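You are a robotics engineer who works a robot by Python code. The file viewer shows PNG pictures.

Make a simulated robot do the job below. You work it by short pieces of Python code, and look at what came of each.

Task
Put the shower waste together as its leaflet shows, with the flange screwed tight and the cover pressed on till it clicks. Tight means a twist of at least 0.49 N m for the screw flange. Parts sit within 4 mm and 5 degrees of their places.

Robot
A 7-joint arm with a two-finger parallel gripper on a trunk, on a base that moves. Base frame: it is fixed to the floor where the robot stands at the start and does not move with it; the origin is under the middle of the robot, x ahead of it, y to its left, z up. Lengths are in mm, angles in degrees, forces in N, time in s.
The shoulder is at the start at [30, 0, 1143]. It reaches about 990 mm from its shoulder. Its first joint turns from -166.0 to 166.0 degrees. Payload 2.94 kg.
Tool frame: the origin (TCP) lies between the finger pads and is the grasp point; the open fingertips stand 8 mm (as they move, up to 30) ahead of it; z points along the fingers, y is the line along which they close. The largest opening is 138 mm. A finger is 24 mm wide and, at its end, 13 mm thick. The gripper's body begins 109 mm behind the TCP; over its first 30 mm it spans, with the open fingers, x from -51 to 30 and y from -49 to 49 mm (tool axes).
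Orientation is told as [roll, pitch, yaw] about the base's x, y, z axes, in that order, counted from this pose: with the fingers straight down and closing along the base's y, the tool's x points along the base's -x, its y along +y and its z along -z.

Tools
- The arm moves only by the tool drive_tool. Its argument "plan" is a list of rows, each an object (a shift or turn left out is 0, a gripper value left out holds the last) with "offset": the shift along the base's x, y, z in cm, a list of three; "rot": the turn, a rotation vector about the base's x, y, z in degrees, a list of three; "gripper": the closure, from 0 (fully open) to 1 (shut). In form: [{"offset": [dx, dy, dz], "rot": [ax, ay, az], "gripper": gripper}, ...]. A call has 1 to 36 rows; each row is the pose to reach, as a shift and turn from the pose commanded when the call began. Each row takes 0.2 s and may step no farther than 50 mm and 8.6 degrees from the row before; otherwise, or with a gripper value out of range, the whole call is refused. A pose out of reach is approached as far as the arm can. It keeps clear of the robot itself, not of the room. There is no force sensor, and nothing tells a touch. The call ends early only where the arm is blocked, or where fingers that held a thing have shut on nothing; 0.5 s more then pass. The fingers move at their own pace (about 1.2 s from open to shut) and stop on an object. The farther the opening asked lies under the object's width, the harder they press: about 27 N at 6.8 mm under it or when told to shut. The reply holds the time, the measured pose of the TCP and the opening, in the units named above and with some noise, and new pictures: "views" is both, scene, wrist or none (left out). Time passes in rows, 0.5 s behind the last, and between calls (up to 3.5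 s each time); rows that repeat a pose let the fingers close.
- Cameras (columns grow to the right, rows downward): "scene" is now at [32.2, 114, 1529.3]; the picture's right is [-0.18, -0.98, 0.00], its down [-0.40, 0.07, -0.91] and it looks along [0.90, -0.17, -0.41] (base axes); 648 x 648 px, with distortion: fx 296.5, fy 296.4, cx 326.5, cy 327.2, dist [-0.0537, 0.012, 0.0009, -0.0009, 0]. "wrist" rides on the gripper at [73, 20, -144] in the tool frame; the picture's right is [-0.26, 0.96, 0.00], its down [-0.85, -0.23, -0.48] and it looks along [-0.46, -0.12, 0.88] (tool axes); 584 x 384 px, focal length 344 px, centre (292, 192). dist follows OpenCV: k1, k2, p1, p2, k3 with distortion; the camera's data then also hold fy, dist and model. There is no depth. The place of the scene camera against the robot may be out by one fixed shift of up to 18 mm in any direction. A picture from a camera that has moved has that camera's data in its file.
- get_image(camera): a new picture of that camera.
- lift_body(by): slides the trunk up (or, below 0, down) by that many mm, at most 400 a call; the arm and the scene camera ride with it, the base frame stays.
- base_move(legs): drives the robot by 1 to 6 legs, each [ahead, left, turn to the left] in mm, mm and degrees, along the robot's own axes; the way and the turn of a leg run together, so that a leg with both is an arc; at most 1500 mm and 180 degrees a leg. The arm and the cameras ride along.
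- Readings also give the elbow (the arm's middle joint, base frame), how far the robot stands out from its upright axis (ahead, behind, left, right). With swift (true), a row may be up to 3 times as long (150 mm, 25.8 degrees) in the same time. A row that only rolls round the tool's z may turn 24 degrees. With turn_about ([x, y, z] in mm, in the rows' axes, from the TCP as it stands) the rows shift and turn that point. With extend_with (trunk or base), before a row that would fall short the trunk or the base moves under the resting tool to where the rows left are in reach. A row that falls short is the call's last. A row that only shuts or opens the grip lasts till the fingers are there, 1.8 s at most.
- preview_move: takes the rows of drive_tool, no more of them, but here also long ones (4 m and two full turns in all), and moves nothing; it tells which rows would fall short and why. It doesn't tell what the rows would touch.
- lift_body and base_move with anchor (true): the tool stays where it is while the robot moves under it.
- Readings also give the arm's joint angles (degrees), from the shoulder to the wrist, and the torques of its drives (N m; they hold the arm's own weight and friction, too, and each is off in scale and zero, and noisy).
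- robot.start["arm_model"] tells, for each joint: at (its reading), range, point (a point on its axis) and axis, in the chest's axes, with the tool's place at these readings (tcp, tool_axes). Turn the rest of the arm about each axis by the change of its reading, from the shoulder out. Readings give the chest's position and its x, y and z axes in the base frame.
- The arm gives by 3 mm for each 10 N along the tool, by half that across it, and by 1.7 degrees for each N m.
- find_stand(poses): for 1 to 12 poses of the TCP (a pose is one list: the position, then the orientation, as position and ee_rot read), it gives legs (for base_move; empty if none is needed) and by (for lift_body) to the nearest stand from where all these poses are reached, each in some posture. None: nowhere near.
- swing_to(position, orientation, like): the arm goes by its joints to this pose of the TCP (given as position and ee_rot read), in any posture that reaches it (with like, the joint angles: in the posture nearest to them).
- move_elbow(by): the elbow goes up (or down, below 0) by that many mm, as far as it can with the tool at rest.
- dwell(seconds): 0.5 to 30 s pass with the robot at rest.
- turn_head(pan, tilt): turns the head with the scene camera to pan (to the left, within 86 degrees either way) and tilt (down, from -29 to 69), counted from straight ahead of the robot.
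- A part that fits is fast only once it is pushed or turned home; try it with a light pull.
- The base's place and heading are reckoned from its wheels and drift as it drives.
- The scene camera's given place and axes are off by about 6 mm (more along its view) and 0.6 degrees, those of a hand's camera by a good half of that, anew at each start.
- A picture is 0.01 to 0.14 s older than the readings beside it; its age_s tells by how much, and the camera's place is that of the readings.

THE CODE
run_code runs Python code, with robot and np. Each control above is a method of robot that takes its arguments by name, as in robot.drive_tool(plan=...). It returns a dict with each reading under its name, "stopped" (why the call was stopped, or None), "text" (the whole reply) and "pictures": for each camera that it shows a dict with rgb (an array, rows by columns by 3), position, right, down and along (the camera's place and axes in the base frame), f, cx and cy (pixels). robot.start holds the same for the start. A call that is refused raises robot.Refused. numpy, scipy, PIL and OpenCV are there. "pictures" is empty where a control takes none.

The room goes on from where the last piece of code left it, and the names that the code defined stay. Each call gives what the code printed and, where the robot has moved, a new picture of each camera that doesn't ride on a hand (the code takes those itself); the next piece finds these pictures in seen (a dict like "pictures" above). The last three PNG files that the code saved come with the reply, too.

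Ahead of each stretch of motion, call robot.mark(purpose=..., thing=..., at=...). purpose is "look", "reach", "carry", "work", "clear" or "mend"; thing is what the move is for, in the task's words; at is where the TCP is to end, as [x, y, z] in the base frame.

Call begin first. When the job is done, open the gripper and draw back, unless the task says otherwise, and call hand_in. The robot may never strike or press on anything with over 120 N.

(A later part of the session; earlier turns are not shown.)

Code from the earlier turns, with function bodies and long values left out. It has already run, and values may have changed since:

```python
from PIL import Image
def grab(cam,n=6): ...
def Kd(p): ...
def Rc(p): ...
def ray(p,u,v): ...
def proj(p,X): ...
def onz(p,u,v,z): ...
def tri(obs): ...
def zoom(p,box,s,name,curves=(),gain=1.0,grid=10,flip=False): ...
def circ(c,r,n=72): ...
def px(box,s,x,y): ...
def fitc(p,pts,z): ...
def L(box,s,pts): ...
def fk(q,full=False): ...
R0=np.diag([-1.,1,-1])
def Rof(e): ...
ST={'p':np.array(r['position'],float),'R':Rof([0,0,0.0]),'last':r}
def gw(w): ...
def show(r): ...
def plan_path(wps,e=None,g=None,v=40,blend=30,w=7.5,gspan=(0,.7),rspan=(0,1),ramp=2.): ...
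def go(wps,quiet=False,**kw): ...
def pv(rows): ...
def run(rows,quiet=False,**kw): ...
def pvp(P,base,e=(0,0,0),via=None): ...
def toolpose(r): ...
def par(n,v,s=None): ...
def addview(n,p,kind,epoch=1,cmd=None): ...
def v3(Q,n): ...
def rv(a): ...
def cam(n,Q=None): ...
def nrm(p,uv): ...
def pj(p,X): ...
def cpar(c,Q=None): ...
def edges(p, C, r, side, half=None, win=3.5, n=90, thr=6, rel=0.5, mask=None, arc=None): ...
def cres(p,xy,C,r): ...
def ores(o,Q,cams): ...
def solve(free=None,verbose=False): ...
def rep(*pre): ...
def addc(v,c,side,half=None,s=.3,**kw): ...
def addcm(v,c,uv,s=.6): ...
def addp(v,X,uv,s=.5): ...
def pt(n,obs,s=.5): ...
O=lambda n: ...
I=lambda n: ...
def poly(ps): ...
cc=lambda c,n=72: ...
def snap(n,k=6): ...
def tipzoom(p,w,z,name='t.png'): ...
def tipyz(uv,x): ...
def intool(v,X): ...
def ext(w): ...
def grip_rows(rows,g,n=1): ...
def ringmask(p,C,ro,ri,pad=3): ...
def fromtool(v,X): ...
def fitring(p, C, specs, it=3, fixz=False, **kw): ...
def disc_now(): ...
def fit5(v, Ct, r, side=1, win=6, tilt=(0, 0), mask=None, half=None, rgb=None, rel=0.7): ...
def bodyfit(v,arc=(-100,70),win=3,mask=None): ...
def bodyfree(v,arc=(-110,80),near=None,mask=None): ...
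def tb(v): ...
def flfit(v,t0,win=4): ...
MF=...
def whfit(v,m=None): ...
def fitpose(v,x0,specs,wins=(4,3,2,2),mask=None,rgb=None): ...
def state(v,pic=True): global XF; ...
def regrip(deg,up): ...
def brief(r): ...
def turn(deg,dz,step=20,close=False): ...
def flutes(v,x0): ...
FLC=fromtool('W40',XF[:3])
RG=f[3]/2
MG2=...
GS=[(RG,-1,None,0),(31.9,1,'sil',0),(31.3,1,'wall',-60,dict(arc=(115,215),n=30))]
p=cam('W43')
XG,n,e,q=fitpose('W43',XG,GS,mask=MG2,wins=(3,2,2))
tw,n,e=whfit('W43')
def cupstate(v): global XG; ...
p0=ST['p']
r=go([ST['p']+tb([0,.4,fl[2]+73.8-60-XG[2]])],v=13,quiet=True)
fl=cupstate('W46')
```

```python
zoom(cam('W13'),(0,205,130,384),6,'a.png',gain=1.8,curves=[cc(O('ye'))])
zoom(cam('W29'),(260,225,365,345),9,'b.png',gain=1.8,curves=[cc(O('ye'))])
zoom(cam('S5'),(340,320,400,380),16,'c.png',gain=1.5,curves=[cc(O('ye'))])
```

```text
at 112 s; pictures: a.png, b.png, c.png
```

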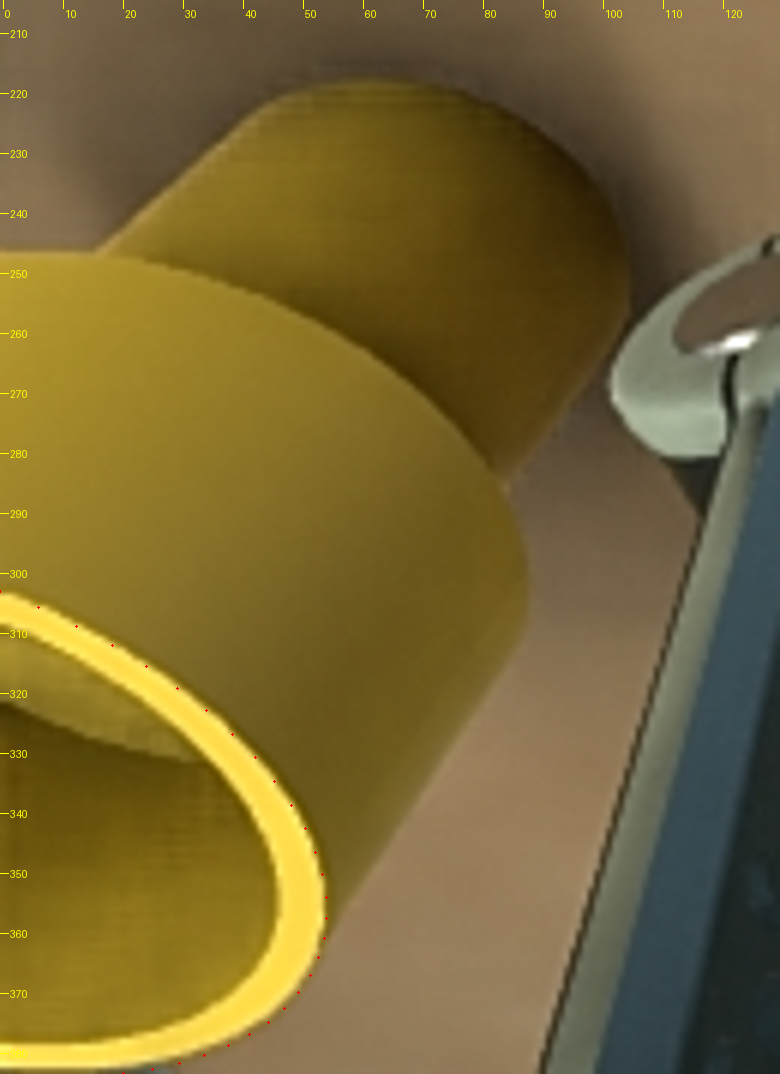

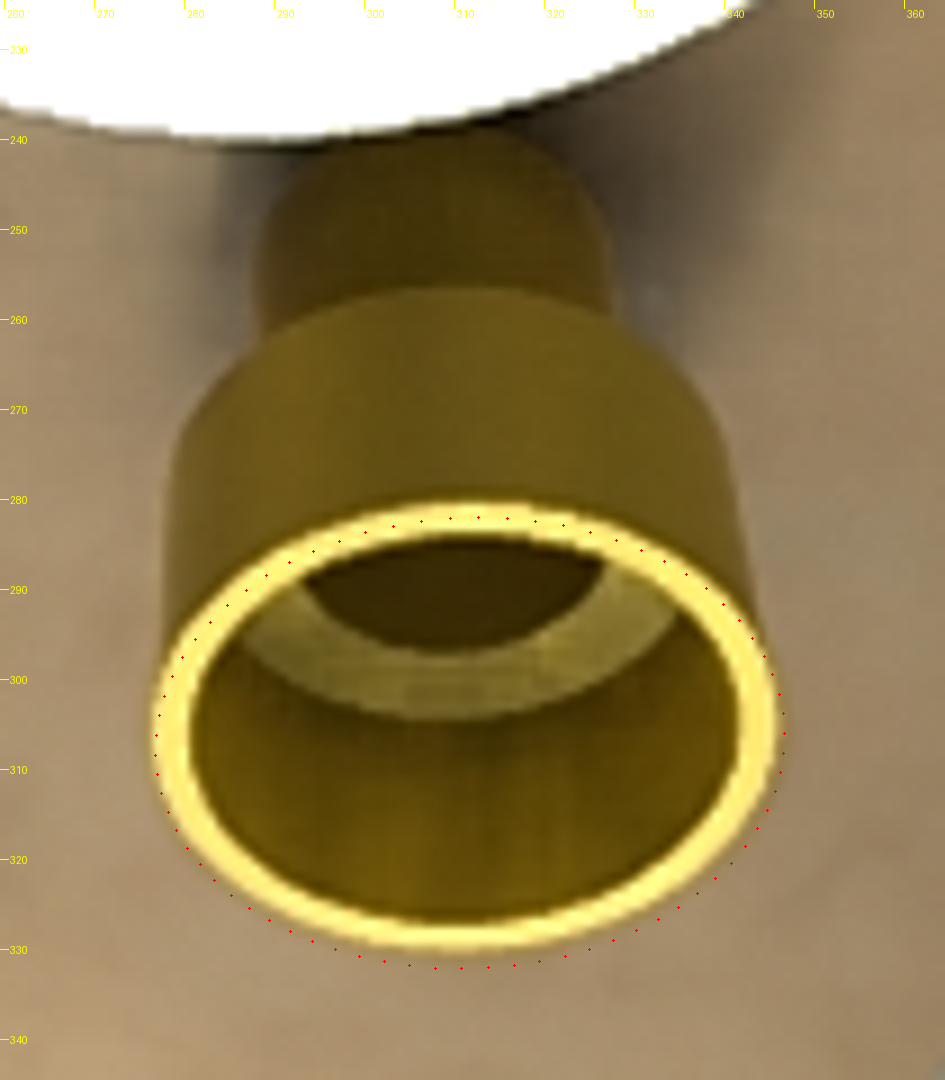

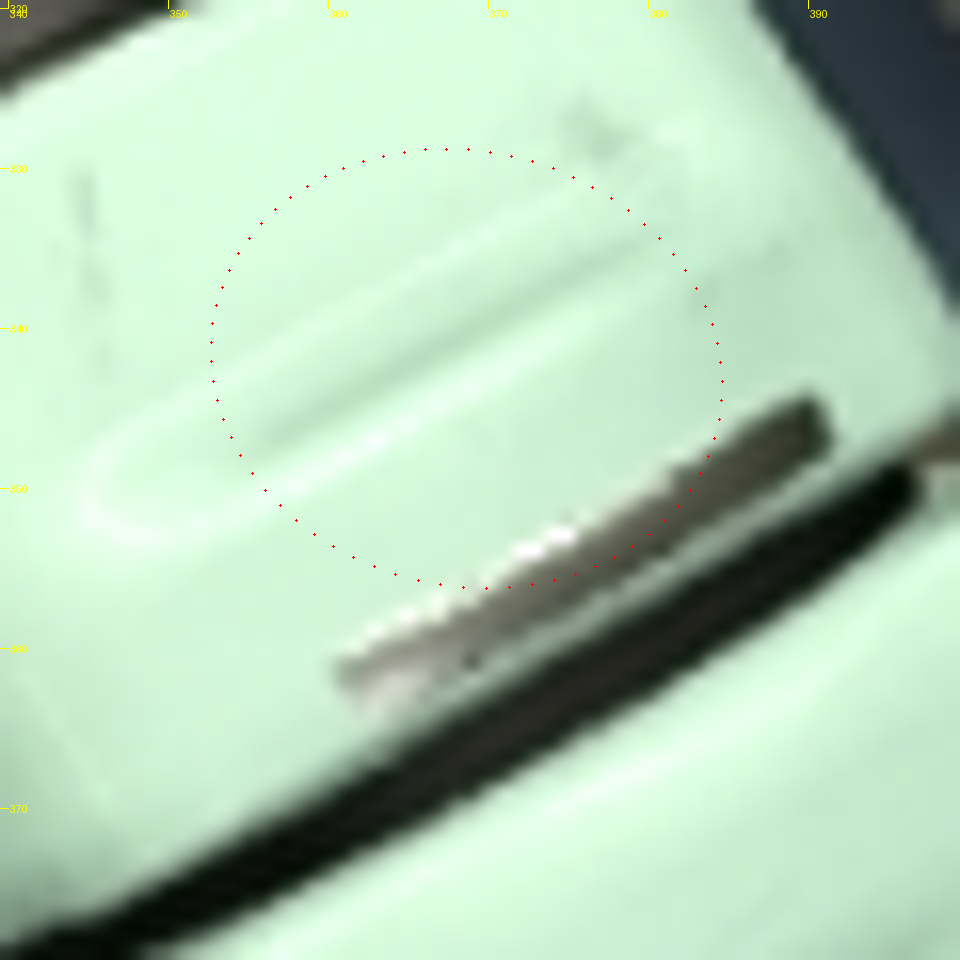

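```python
Ba=(0,205);Bb=(260,225)
par('ye.zs',900);par('ye.rb',24);YS=('ye','ye.zs','ye.ro');YB=('ye','tab.z','ye.rb')
addcm('W13',O('ye'),L(Ba,6,[(2,592),(175,690),(324,895),(60,1069),(240,1032)]));addcm('W13',YS,L(Ba,6,[(40,251),(300,310),(470,440),(529,590)]));addcm('W13',YB,L(Ba,6,[(370,79),(530,125),(630,270)]))
addcm('W13',I('ye'),L(Ba,6,[(2,624),(278,890),(50,1044)]))
addcm('W29',O('ye'),L(Bb,9,[(154,735),(475,502),(778,720),(460,951)]));addcm('W29',I('ye'),L(Bb,9,[(191,735),(470,534),(740,720),(460,923)]));addcm('W29',YS,L(Bb,9,[(445,286),(265,338),(615,315)]))
solve();rep('ye','tab')
for yaw in (-45,0,-90):
    print(yaw,pv(plan_path([[532,-228,1040],[465,-57.5,1030],[465,-57.5,960],[465,-57.5,1090],[532,-228,1090],[532,-228,1010]],e=[0,0,yaw],v=40,rspan=(0,.3))))
```

```text
ye.x=465.59±0.5  ye.y=-57.28±0.5  ye.z=939.75±0.6  ye.ro=32.83±0.2  ye.ri=29.02±0.2  tab.z=860.55±0.6  ye.zs=905.35±0.7  ye.rb=22.13±0.7
-45 every row is in reach
0 every row is in reach
-90 every row is in reach
at 112 s; pictures: scene
```

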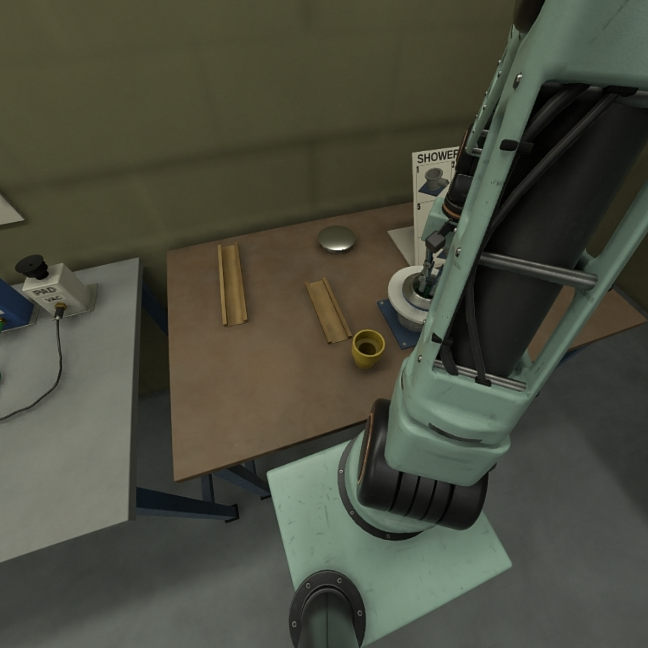

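```python
robot.mark(purpose='clear',thing='green cup',at=[532,-228,1030])
r=run([{'offset':[0,0,.15],'gripper':gw(23)},{'offset':[0,0,.15],'gripper':gw(23)}],quiet=True);brief(r)
W47=snap('W47');zoom(W47,(150,10,430,260),4,'b.png',gain=2)
assert r['gripper_width']>19
robot.mark(purpose='reach',thing='yellow tube',at=[465,-57,961])
p0=ST['p']
r=go([[p0[0],p0[1],1040],[465.2,-58,1032],[465.2,-58,982]],v=35,blend=22,g=gw(80),gspan=(.22,1))
W48=snap('W48');p=cam('W48')
Cy,n,e=fitring(p,cpar(O('ye'))[0],[(32.83,1,None,0),(29.02,-1,None,0)],win=3,rel=.9,mask=MF);ty=intool('W48',Cy);print(Cy,ty,n,e)
zoom(p,(150,10,430,260),5,'a.png',gain=1.3,curves=[circ(Cy,32.8),circ(Cy,29)])
```

```text
112.3 [532.3, -228.4, 993.4] [0.1, 0.0, -45.0] 22.9 j7 3.3 T [-0.31, -11.25, -0.13, -6.05, 0.02, 0.02, 0.01] cmdyaw -45.0
W47 reading-cmd [-0.2   0.99  0.4 ] [ 0.06 -0.07 -0.07]
time_s: 115.6
position: [473.3, -80.5, 1030.9]
ee_rot: [-0.2, -0.3, -45.1]
gripper_width: 79.9
joint angles: [-23.4, -10.1, -42.9, 137.8, -9.5, 49.8, 32.3]
joint torques: [-0.92, -2.19, 1.0, -6.67, 0.06, -0.03, -0.02]
elbow: [192.8, -4.4, 1501.1]
joints allow a turn about the tool's z of: [0.0, -270.0]
trunk travel left (down, up): [-364.0, 90.0]
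robot x, y, heading: [190.7, 29.6, 0.0]
stands out: [340.0, 283.0, 283.0, 283.0]
chest position: [187.8, 29.2, 1142.9]
chest axes: [[1.0, 0.0005, 0.0], [-0.0005, 1.0, -0.0003], [0.0, 0.0003, 1.0]]
head pan, tilt: [-20.0, 56.0]
stopped in row 9: the arm was blocked (arm near the robot's body); the commanded pose is now the measured one
Traceback (most recent call last):
  File "code71", line 8, in <module>
    r=go([[p0[0],p0[1],1040],[465.2,-58,1032],[465.2,-58,982]],v=35,blend=22,g=gw(80),gspan=(.22,1))
  File "code8", line 40, in go
    def go(wps,quiet=False,**kw): return run(plan_path(wps,**kw),quiet=quiet)
                                         ~~~^^^^^^^^^^^^^^^^^^^^^^^^^^^^^^^^^
  File "code9", line 13, in run
    ST['p']=np.array(r['position'],float);ST['R']=Rof(r['ee_rot']);print(r['text']);raise RuntimeError('move ended early')
                                                                                    ^^^^^^^^^^^^^^^^^^^^^^^^^^^^^^^^^^^^^^
RuntimeError: move ended early
at 116 s; pictures: scene, b.png
```

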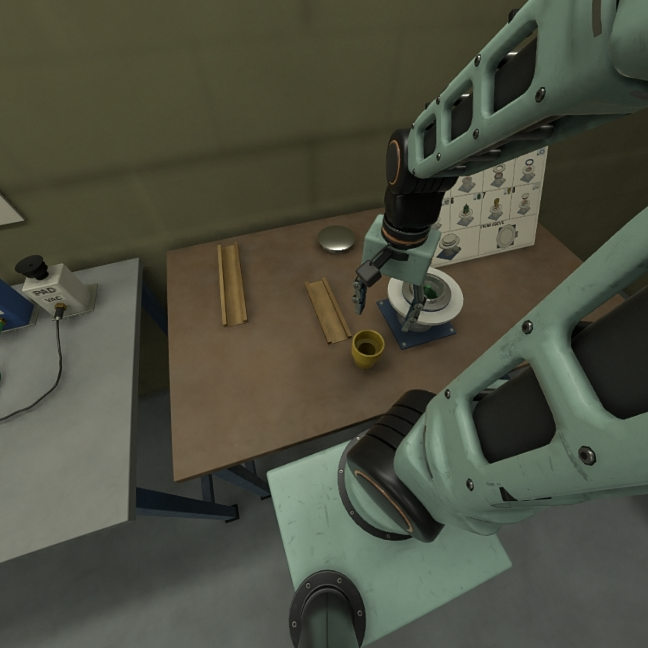

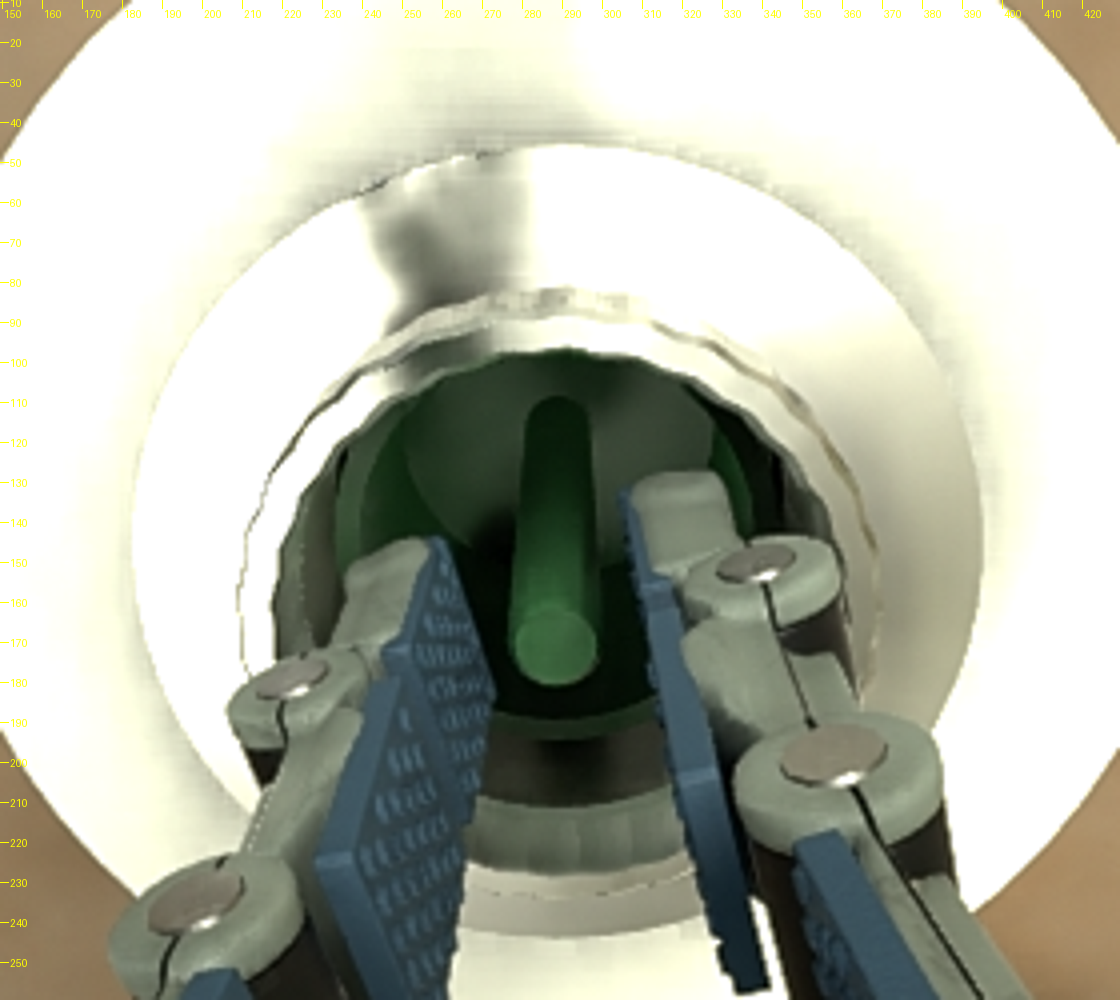

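```python
robot.mark(purpose='mend',thing='yellow tube',at=[473,-80,1031])
r=robot.move_elbow(by=-40);print(r['text'])
ST['p']=np.array(r['position'],float)-[.5,.7,0]
print(pv(plan_path([[465.2,-58,1010],[465.2,-58,982]],e=[0,0,-45],v=20)))
```

```text
time_s: 117.3
position: [473.6, -80.9, 1030.8]
ee_rot: [-0.3, -0.3, -45.1]
gripper_width: 79.9
joint angles: [-61.4, -30.1, -69.4, 137.8, -34.0, 58.6, 59.3]
joint torques: [-0.09, 4.34, 3.88, -5.8, 0.08, -0.07, -0.05]
elbow: [163.3, -135.9, 1462.3]
trunk travel left (down, up): [-364.0, 90.0]
robot x, y, heading: [190.7, 29.7, 0.0]
stands out: [341.0, 283.0, 283.0, 283.0]
chest position: [187.8, 29.2, 1143.4]
chest axes: [[1.0, 0.0006, 0.0], [-0.0006, 1.0, -0.0002], [0.0, 0.0002, 1.0]]
head pan, tilt: [-20.0, 56.0]
every row is in reach
at 117 s; pictures: scene
```

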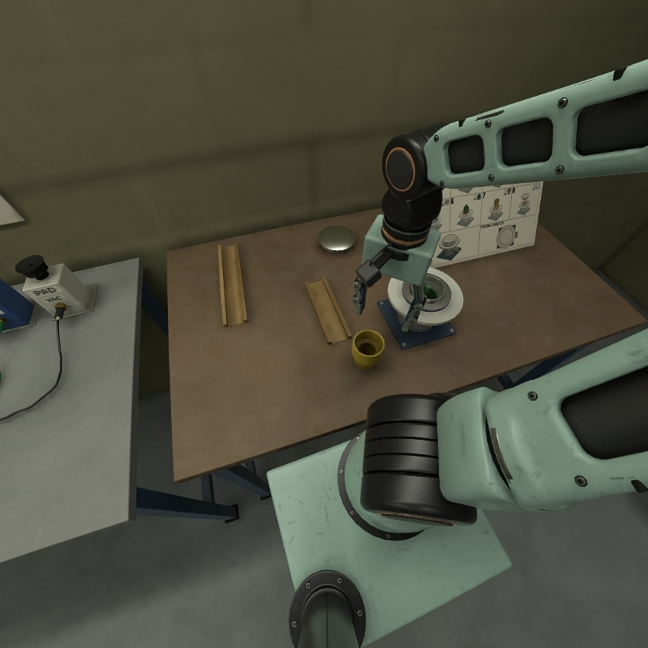

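```python
robot.mark(purpose='reach',thing='yellow tube',at=[465,-57,961])
r=go([[465.2,-58,1010],[465.2,-58,982]],e=[0,0,-45],v=20)
W48=snap('W48');p=cam('W48')
Cy,n,e=fitring(p,cpar(O('ye'))[0],[(32.83,1,None,0),(29.02,-1,None,0)],win=3,rel=.9,mask=MF);ty=intool('W48',Cy);print(Cy,ty,n,e)
zoom(p,(150,10,430,260),5,'a.png',gain=1.3,curves=[circ(Cy,32.8),circ(Cy,29)])
```

```text
{'stopped': None, 'time_s': 118.7, 'position': [465.9, -56.2, 981.8], 'ee_rot': [0.0, -0.2, -45.0], 'gripper_width': 79.9, 'joint angles': [-69.4, -25.2, -78.6, 144.0, -35.1, 46.9, 62.6], 'joint torques': [-0.65, 3.88, 2.61, -4.77, -0.06, -0.04, -0.04], 'elbow': [197.1, -119.2, 1470.5], 'robot x, y, heading': [190.7, 29.7, 0.0], 'chest position': [187.8, 29.0, 1143.4], 'head pan, tilt': [-20.0, 56.0]}
{"joints allow a turn about the tool's z of": [140.0, -270.0]}
cmd [465.2 -58.  982. ] [  0.   0. -45.]
W48 reading-cmd [ 1.38  1.64 -0.3 ] [-0.13 -0.14 -0.03]
[464.34 -56.28 940.24] [ 2.04 -0.45 41.73] 180 0.2
at 119 s; pictures: scene, a.png
```

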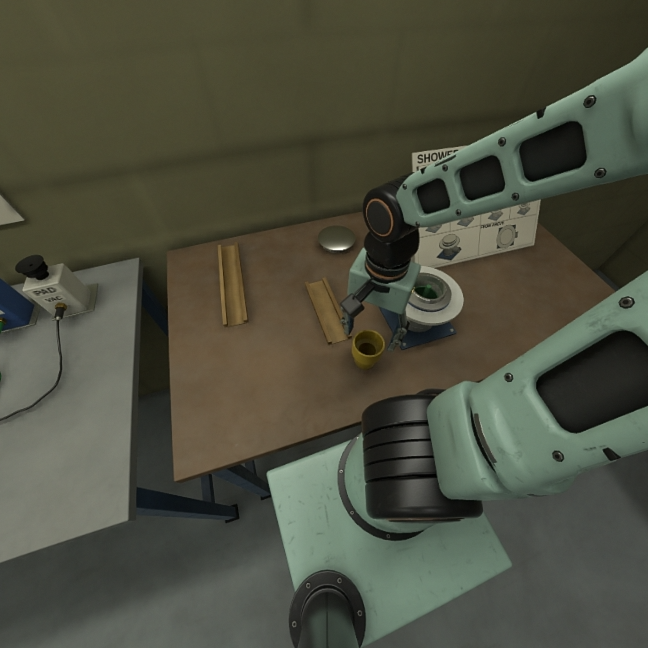

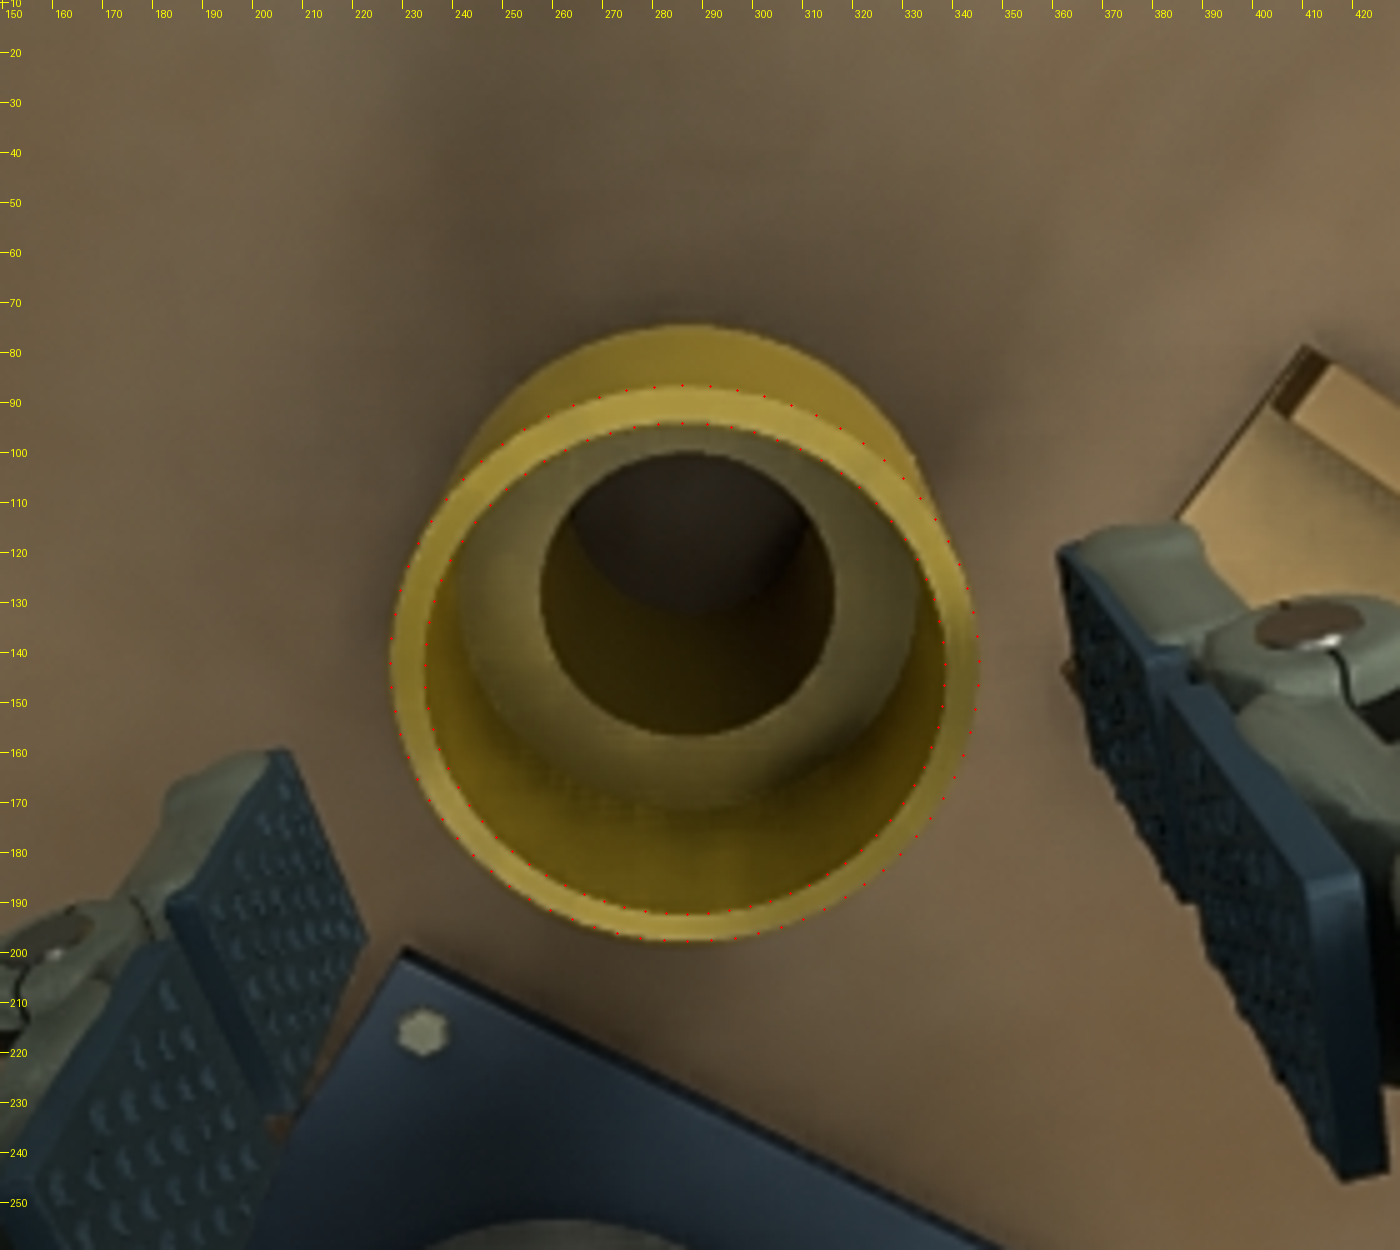

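```python
r=run(grip_rows(plan_path([ST['p']+tb([ty[0],ty[1],ty[2]-21.4])],v=14),1.0))
MY=poly([[(240,480),(330,370),(380,320),(440,305),(475,390),(440,465),(405,590),(250,600)],[(690,235),(750,228),(830,275),(930,350),(930,520),(790,505),(700,335)]])
YSP=[(32.83,1,None,0),(29.02,-1,None,0),(18.2,-1,None,-30.5)]
W49=snap('W49');XY,n,e,q=fitpose('W49',[0,0,21.4,0,0],YSP,mask=MY,wins=(3,2,2));print(XY,n,e)
assert 63<r['gripper_width']<68 and XY[2]<23 and abs(XY[0])<2
robot.mark(purpose='carry',thing='yellow tube',at=[533,-228,1014])
p0=ST['p']
r=go([[p0[0],p0[1],1000],[505,-85,1102],[532.2,-228.3,1102],[532.2,-228.3,1088]],v=28,blend=40,ramp=3)
W50=snap('W50');XY,n,e,q=fitpose('W50',XY,YSP,mask=MY,wins=(3,2,2));print(XY,n,e)
def bore(v,m):
    tw,n2,e2=whfit(v,m);return tw-np.linalg.solve(ST['R'].as_matrix()@R0,[.95,.1,0])
print(bore('W50',MY))
zoom(q,(150,0,430,250),5,'a.png',gain=1.2,curves=[circ([0,0,s[3]],s[0]) for s in YSP])
```

```text
{'stopped': None, 'time_s': 120.5, 'position': [463.7, -55.6, 961.5], 'ee_rot': [0.0, -0.2, -45.0], 'gripper_width': 65.2, 'joint angles': [-75.0, -23.2, -86.0, 145.6, -36.3, 41.9, 63.1], 'joint torques': [-0.55, 4.15, 2.71, -4.81, 0.01, -0.01, -0.01], 'elbow': [214.2, -112.5, 1478.0], 'robot x, y, heading': [190.7, 29.6, 0.0], 'chest position': [187.8, 28.9, 1143.4], 'head pan, tilt': [-20.0, 56.0]}
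{"joints allow a turn about the tool's z of": [220.0, -270.0]}
cmd [463.44 -56.88 961.67] [  0.   0. -45.]
W49 reading-cmd [1.64 1.42 0.53] [-0.17 -0.07 -0.19]
[ 0.13  0.21 20.99  0.22  1.01] 228 0.3
{'stopped': None, 'time_s': 123.7, 'position': [533.9, -226.7, 1089.1], 'ee_rot': [-0.1, -0.2, -45.0], 'gripper_width': 65.2, 'joint angles': [-73.8, -35.9, -90.1, 110.6, -38.0, 73.2, 41.3], 'joint torques': [-0.85, 8.84, 5.48, -6.36, 0.06, 0.09, -0.03], 'elbow': [193.3, -186.1, 1431.9], 'robot x, y, heading': [190.7, 29.7, 0.0], 'chest position': [187.9, 28.9, 1142.6], 'head pan, tilt': [-20.0, 56.0]}
{"joints allow a turn about the tool's z of": [160.0, -240.0]}
cmd [ 532.2 -228.3 1088. ] [  0.   0. -45.]
W50 reading-cmd [1.58 1.84 0.2 ] [-0.26 -0.16 -0.14]
[ 0.13  0.22 20.97  0.14  1.01] 228 0.29
[  1.15  -0.31 131.22]
at 124 s; pictures: scene, a.png
```

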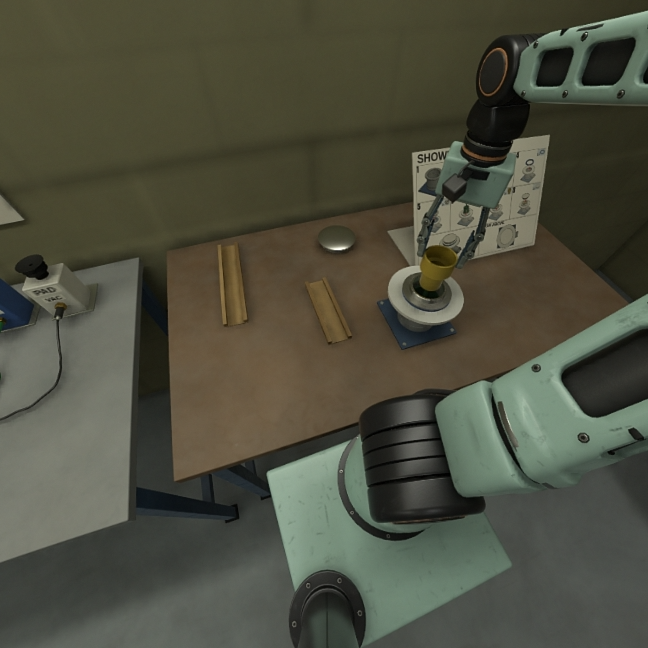

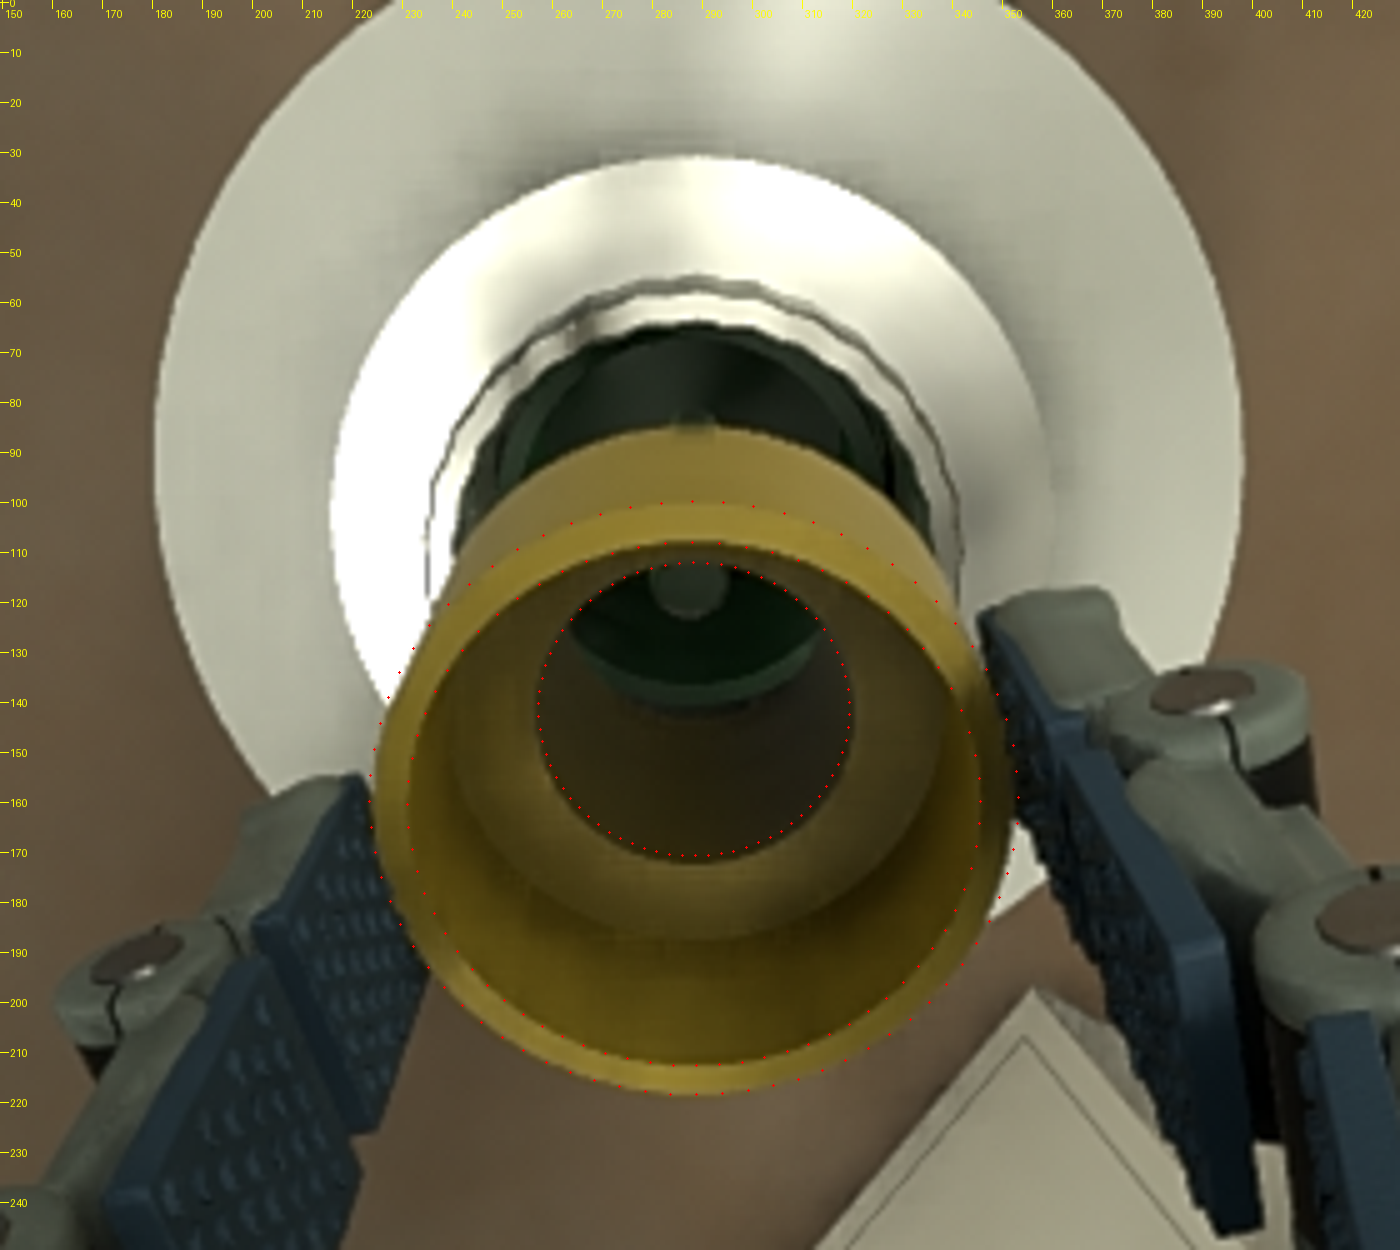

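```python
p0=ST['p']
r=go([p0+tb([.3,-.4,10]),p0+tb([.3,-.4,62])],v=18,blend=3,quiet=True);brief(r)
W51=snap('W51');XY,n,e,q=fitpose('W51',XY,YSP,mask=MY,wins=(3,2,2));b=bore('W51',MY);print(XY,e,b)
assert abs(XY[2]-21)<1 and np.hypot(*b[:2])<2.3
r=go([ST['p']+tb([b[0]-.3,b[1]-.2,4]),ST['p']+tb([b[0]-.3,b[1]-.2,b[2]-21.6-34.3])],v=7,blend=1,quiet=True);brief(r)
W52=snap('W52');XY,n,e,q=fitpose('W52',XY,YSP,mask=MY,wins=(3,2,2));b=bore('W52',MY);print(XY,e,b)
zoom(q,(150,10,430,260),4,'a.png',gain=1.3)
```

```text
125.3 [533.2, -226.9, 1025.9] [0.0, -0.2, -45.0] 65.2 j7 44.7 T [-0.62, 10.01, 5.68, -5.2, -0.03, -0.07, 0.01] cmdyaw -45.0
W51 reading-cmd [1.47 2.01 0.3 ] [-0.18 -0.06 -0.2 ]
[ 0.09  0.2  21.11 -0.09  0.8 ] 0.28 [ 0.82 -0.43 69.22]
126.1 [532.6, -229.0, 1013.5] [0.0, -0.2, -45.0] 65.2 j7 46.0 T [-0.28, 10.79, 5.93, -5.01, 0.03, -0.1, 0.03] cmdyaw -45.0
W52 reading-cmd [ 1.98  1.69 -0.18] [-0.22 -0.13 -0.07]
[ 0.09  0.22 21.11 -0.16  0.81] 0.25 [ 0.6   0.9  55.57]
at 126 s; pictures: scene, a.png
```

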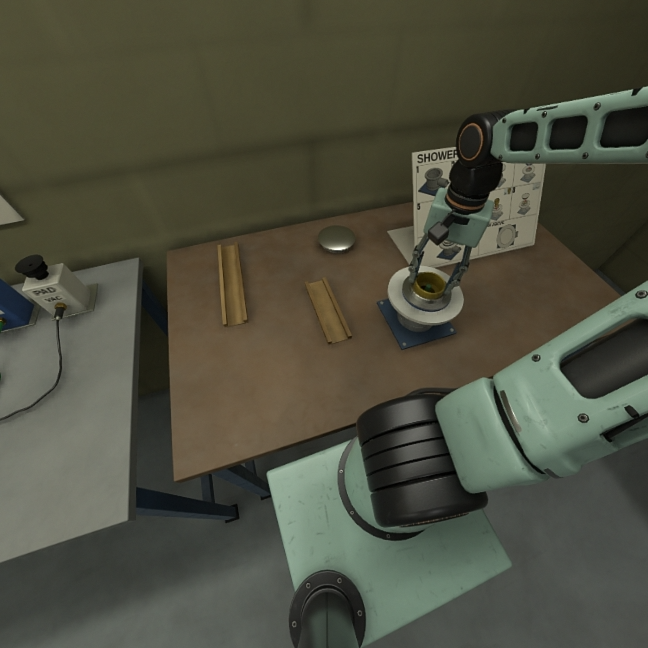

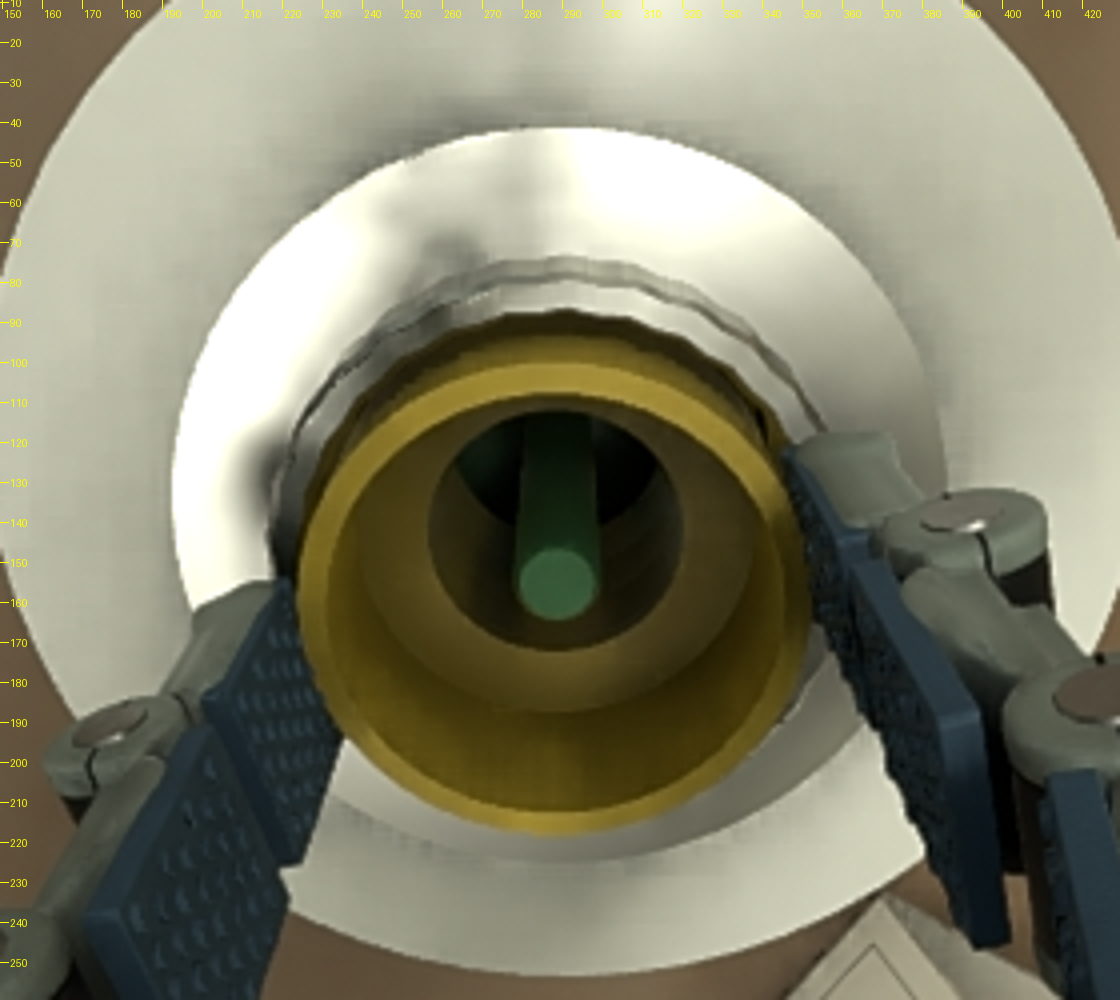

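```python
robot.mark(purpose='clear',thing='yellow tube',at=[532,-228,1013])
r=run([{'gripper':gw(78)}],quiet=True);brief(r)
W53=snap('W53');XY,n,e,q=fitpose('W53',[.5,.5,33,0,0],YSP,mask=MF,wins=(4,3,2,2));b=bore('W53',MF);print(XY,e,b,'top above collar',b[2]-21.6-XY[2])
zoom(q,(150,10,430,260),4,'a.png',gain=1.3,curves=[circ([0,0,s[3]],s[0]) for s in YSP])
zoom(cam('W10'),(260,265,385,370),10,'b.png',gain=1.5)
ims=[]
for v,bx in(('W15',(490,165,584,325)),('W2',(90,345,200,384)),('W8',(225,330,355,384)),('W3',(0,245,70,325))):
    zoom(cam(v),bx,7,'/tmp/_t.jpg',gain=2);ims.append(Image.open('/tmp/_t.jpg').copy())
im=Image.new('RGB',(1580,1230));im.paste(ims[0],(0,0));im.paste(ims[1],(665,0));im.paste(ims[2],(665,280));im.paste(ims[3],(665,665));im.save('c.png')
```

```text
126.6 [532.6, -229.0, 1013.5] [-0.1, -0.2, -45.0] 78.4 j7 46.0 T [-0.39, 10.73, 5.89, -5.39, 0.03, 0.01, -0.03] cmdyaw -45.0
W53 reading-cmd [ 1.98  1.79 -0.18] [-0.24 -0.13 -0.07]
[ 0.12  0.06 31.58  0.6   0.63] 0.28 [ 0.44  0.54 55.79] top above collar 2.617511445513859
at 127 s; pictures: scene, a.png, b.png, c.png
```

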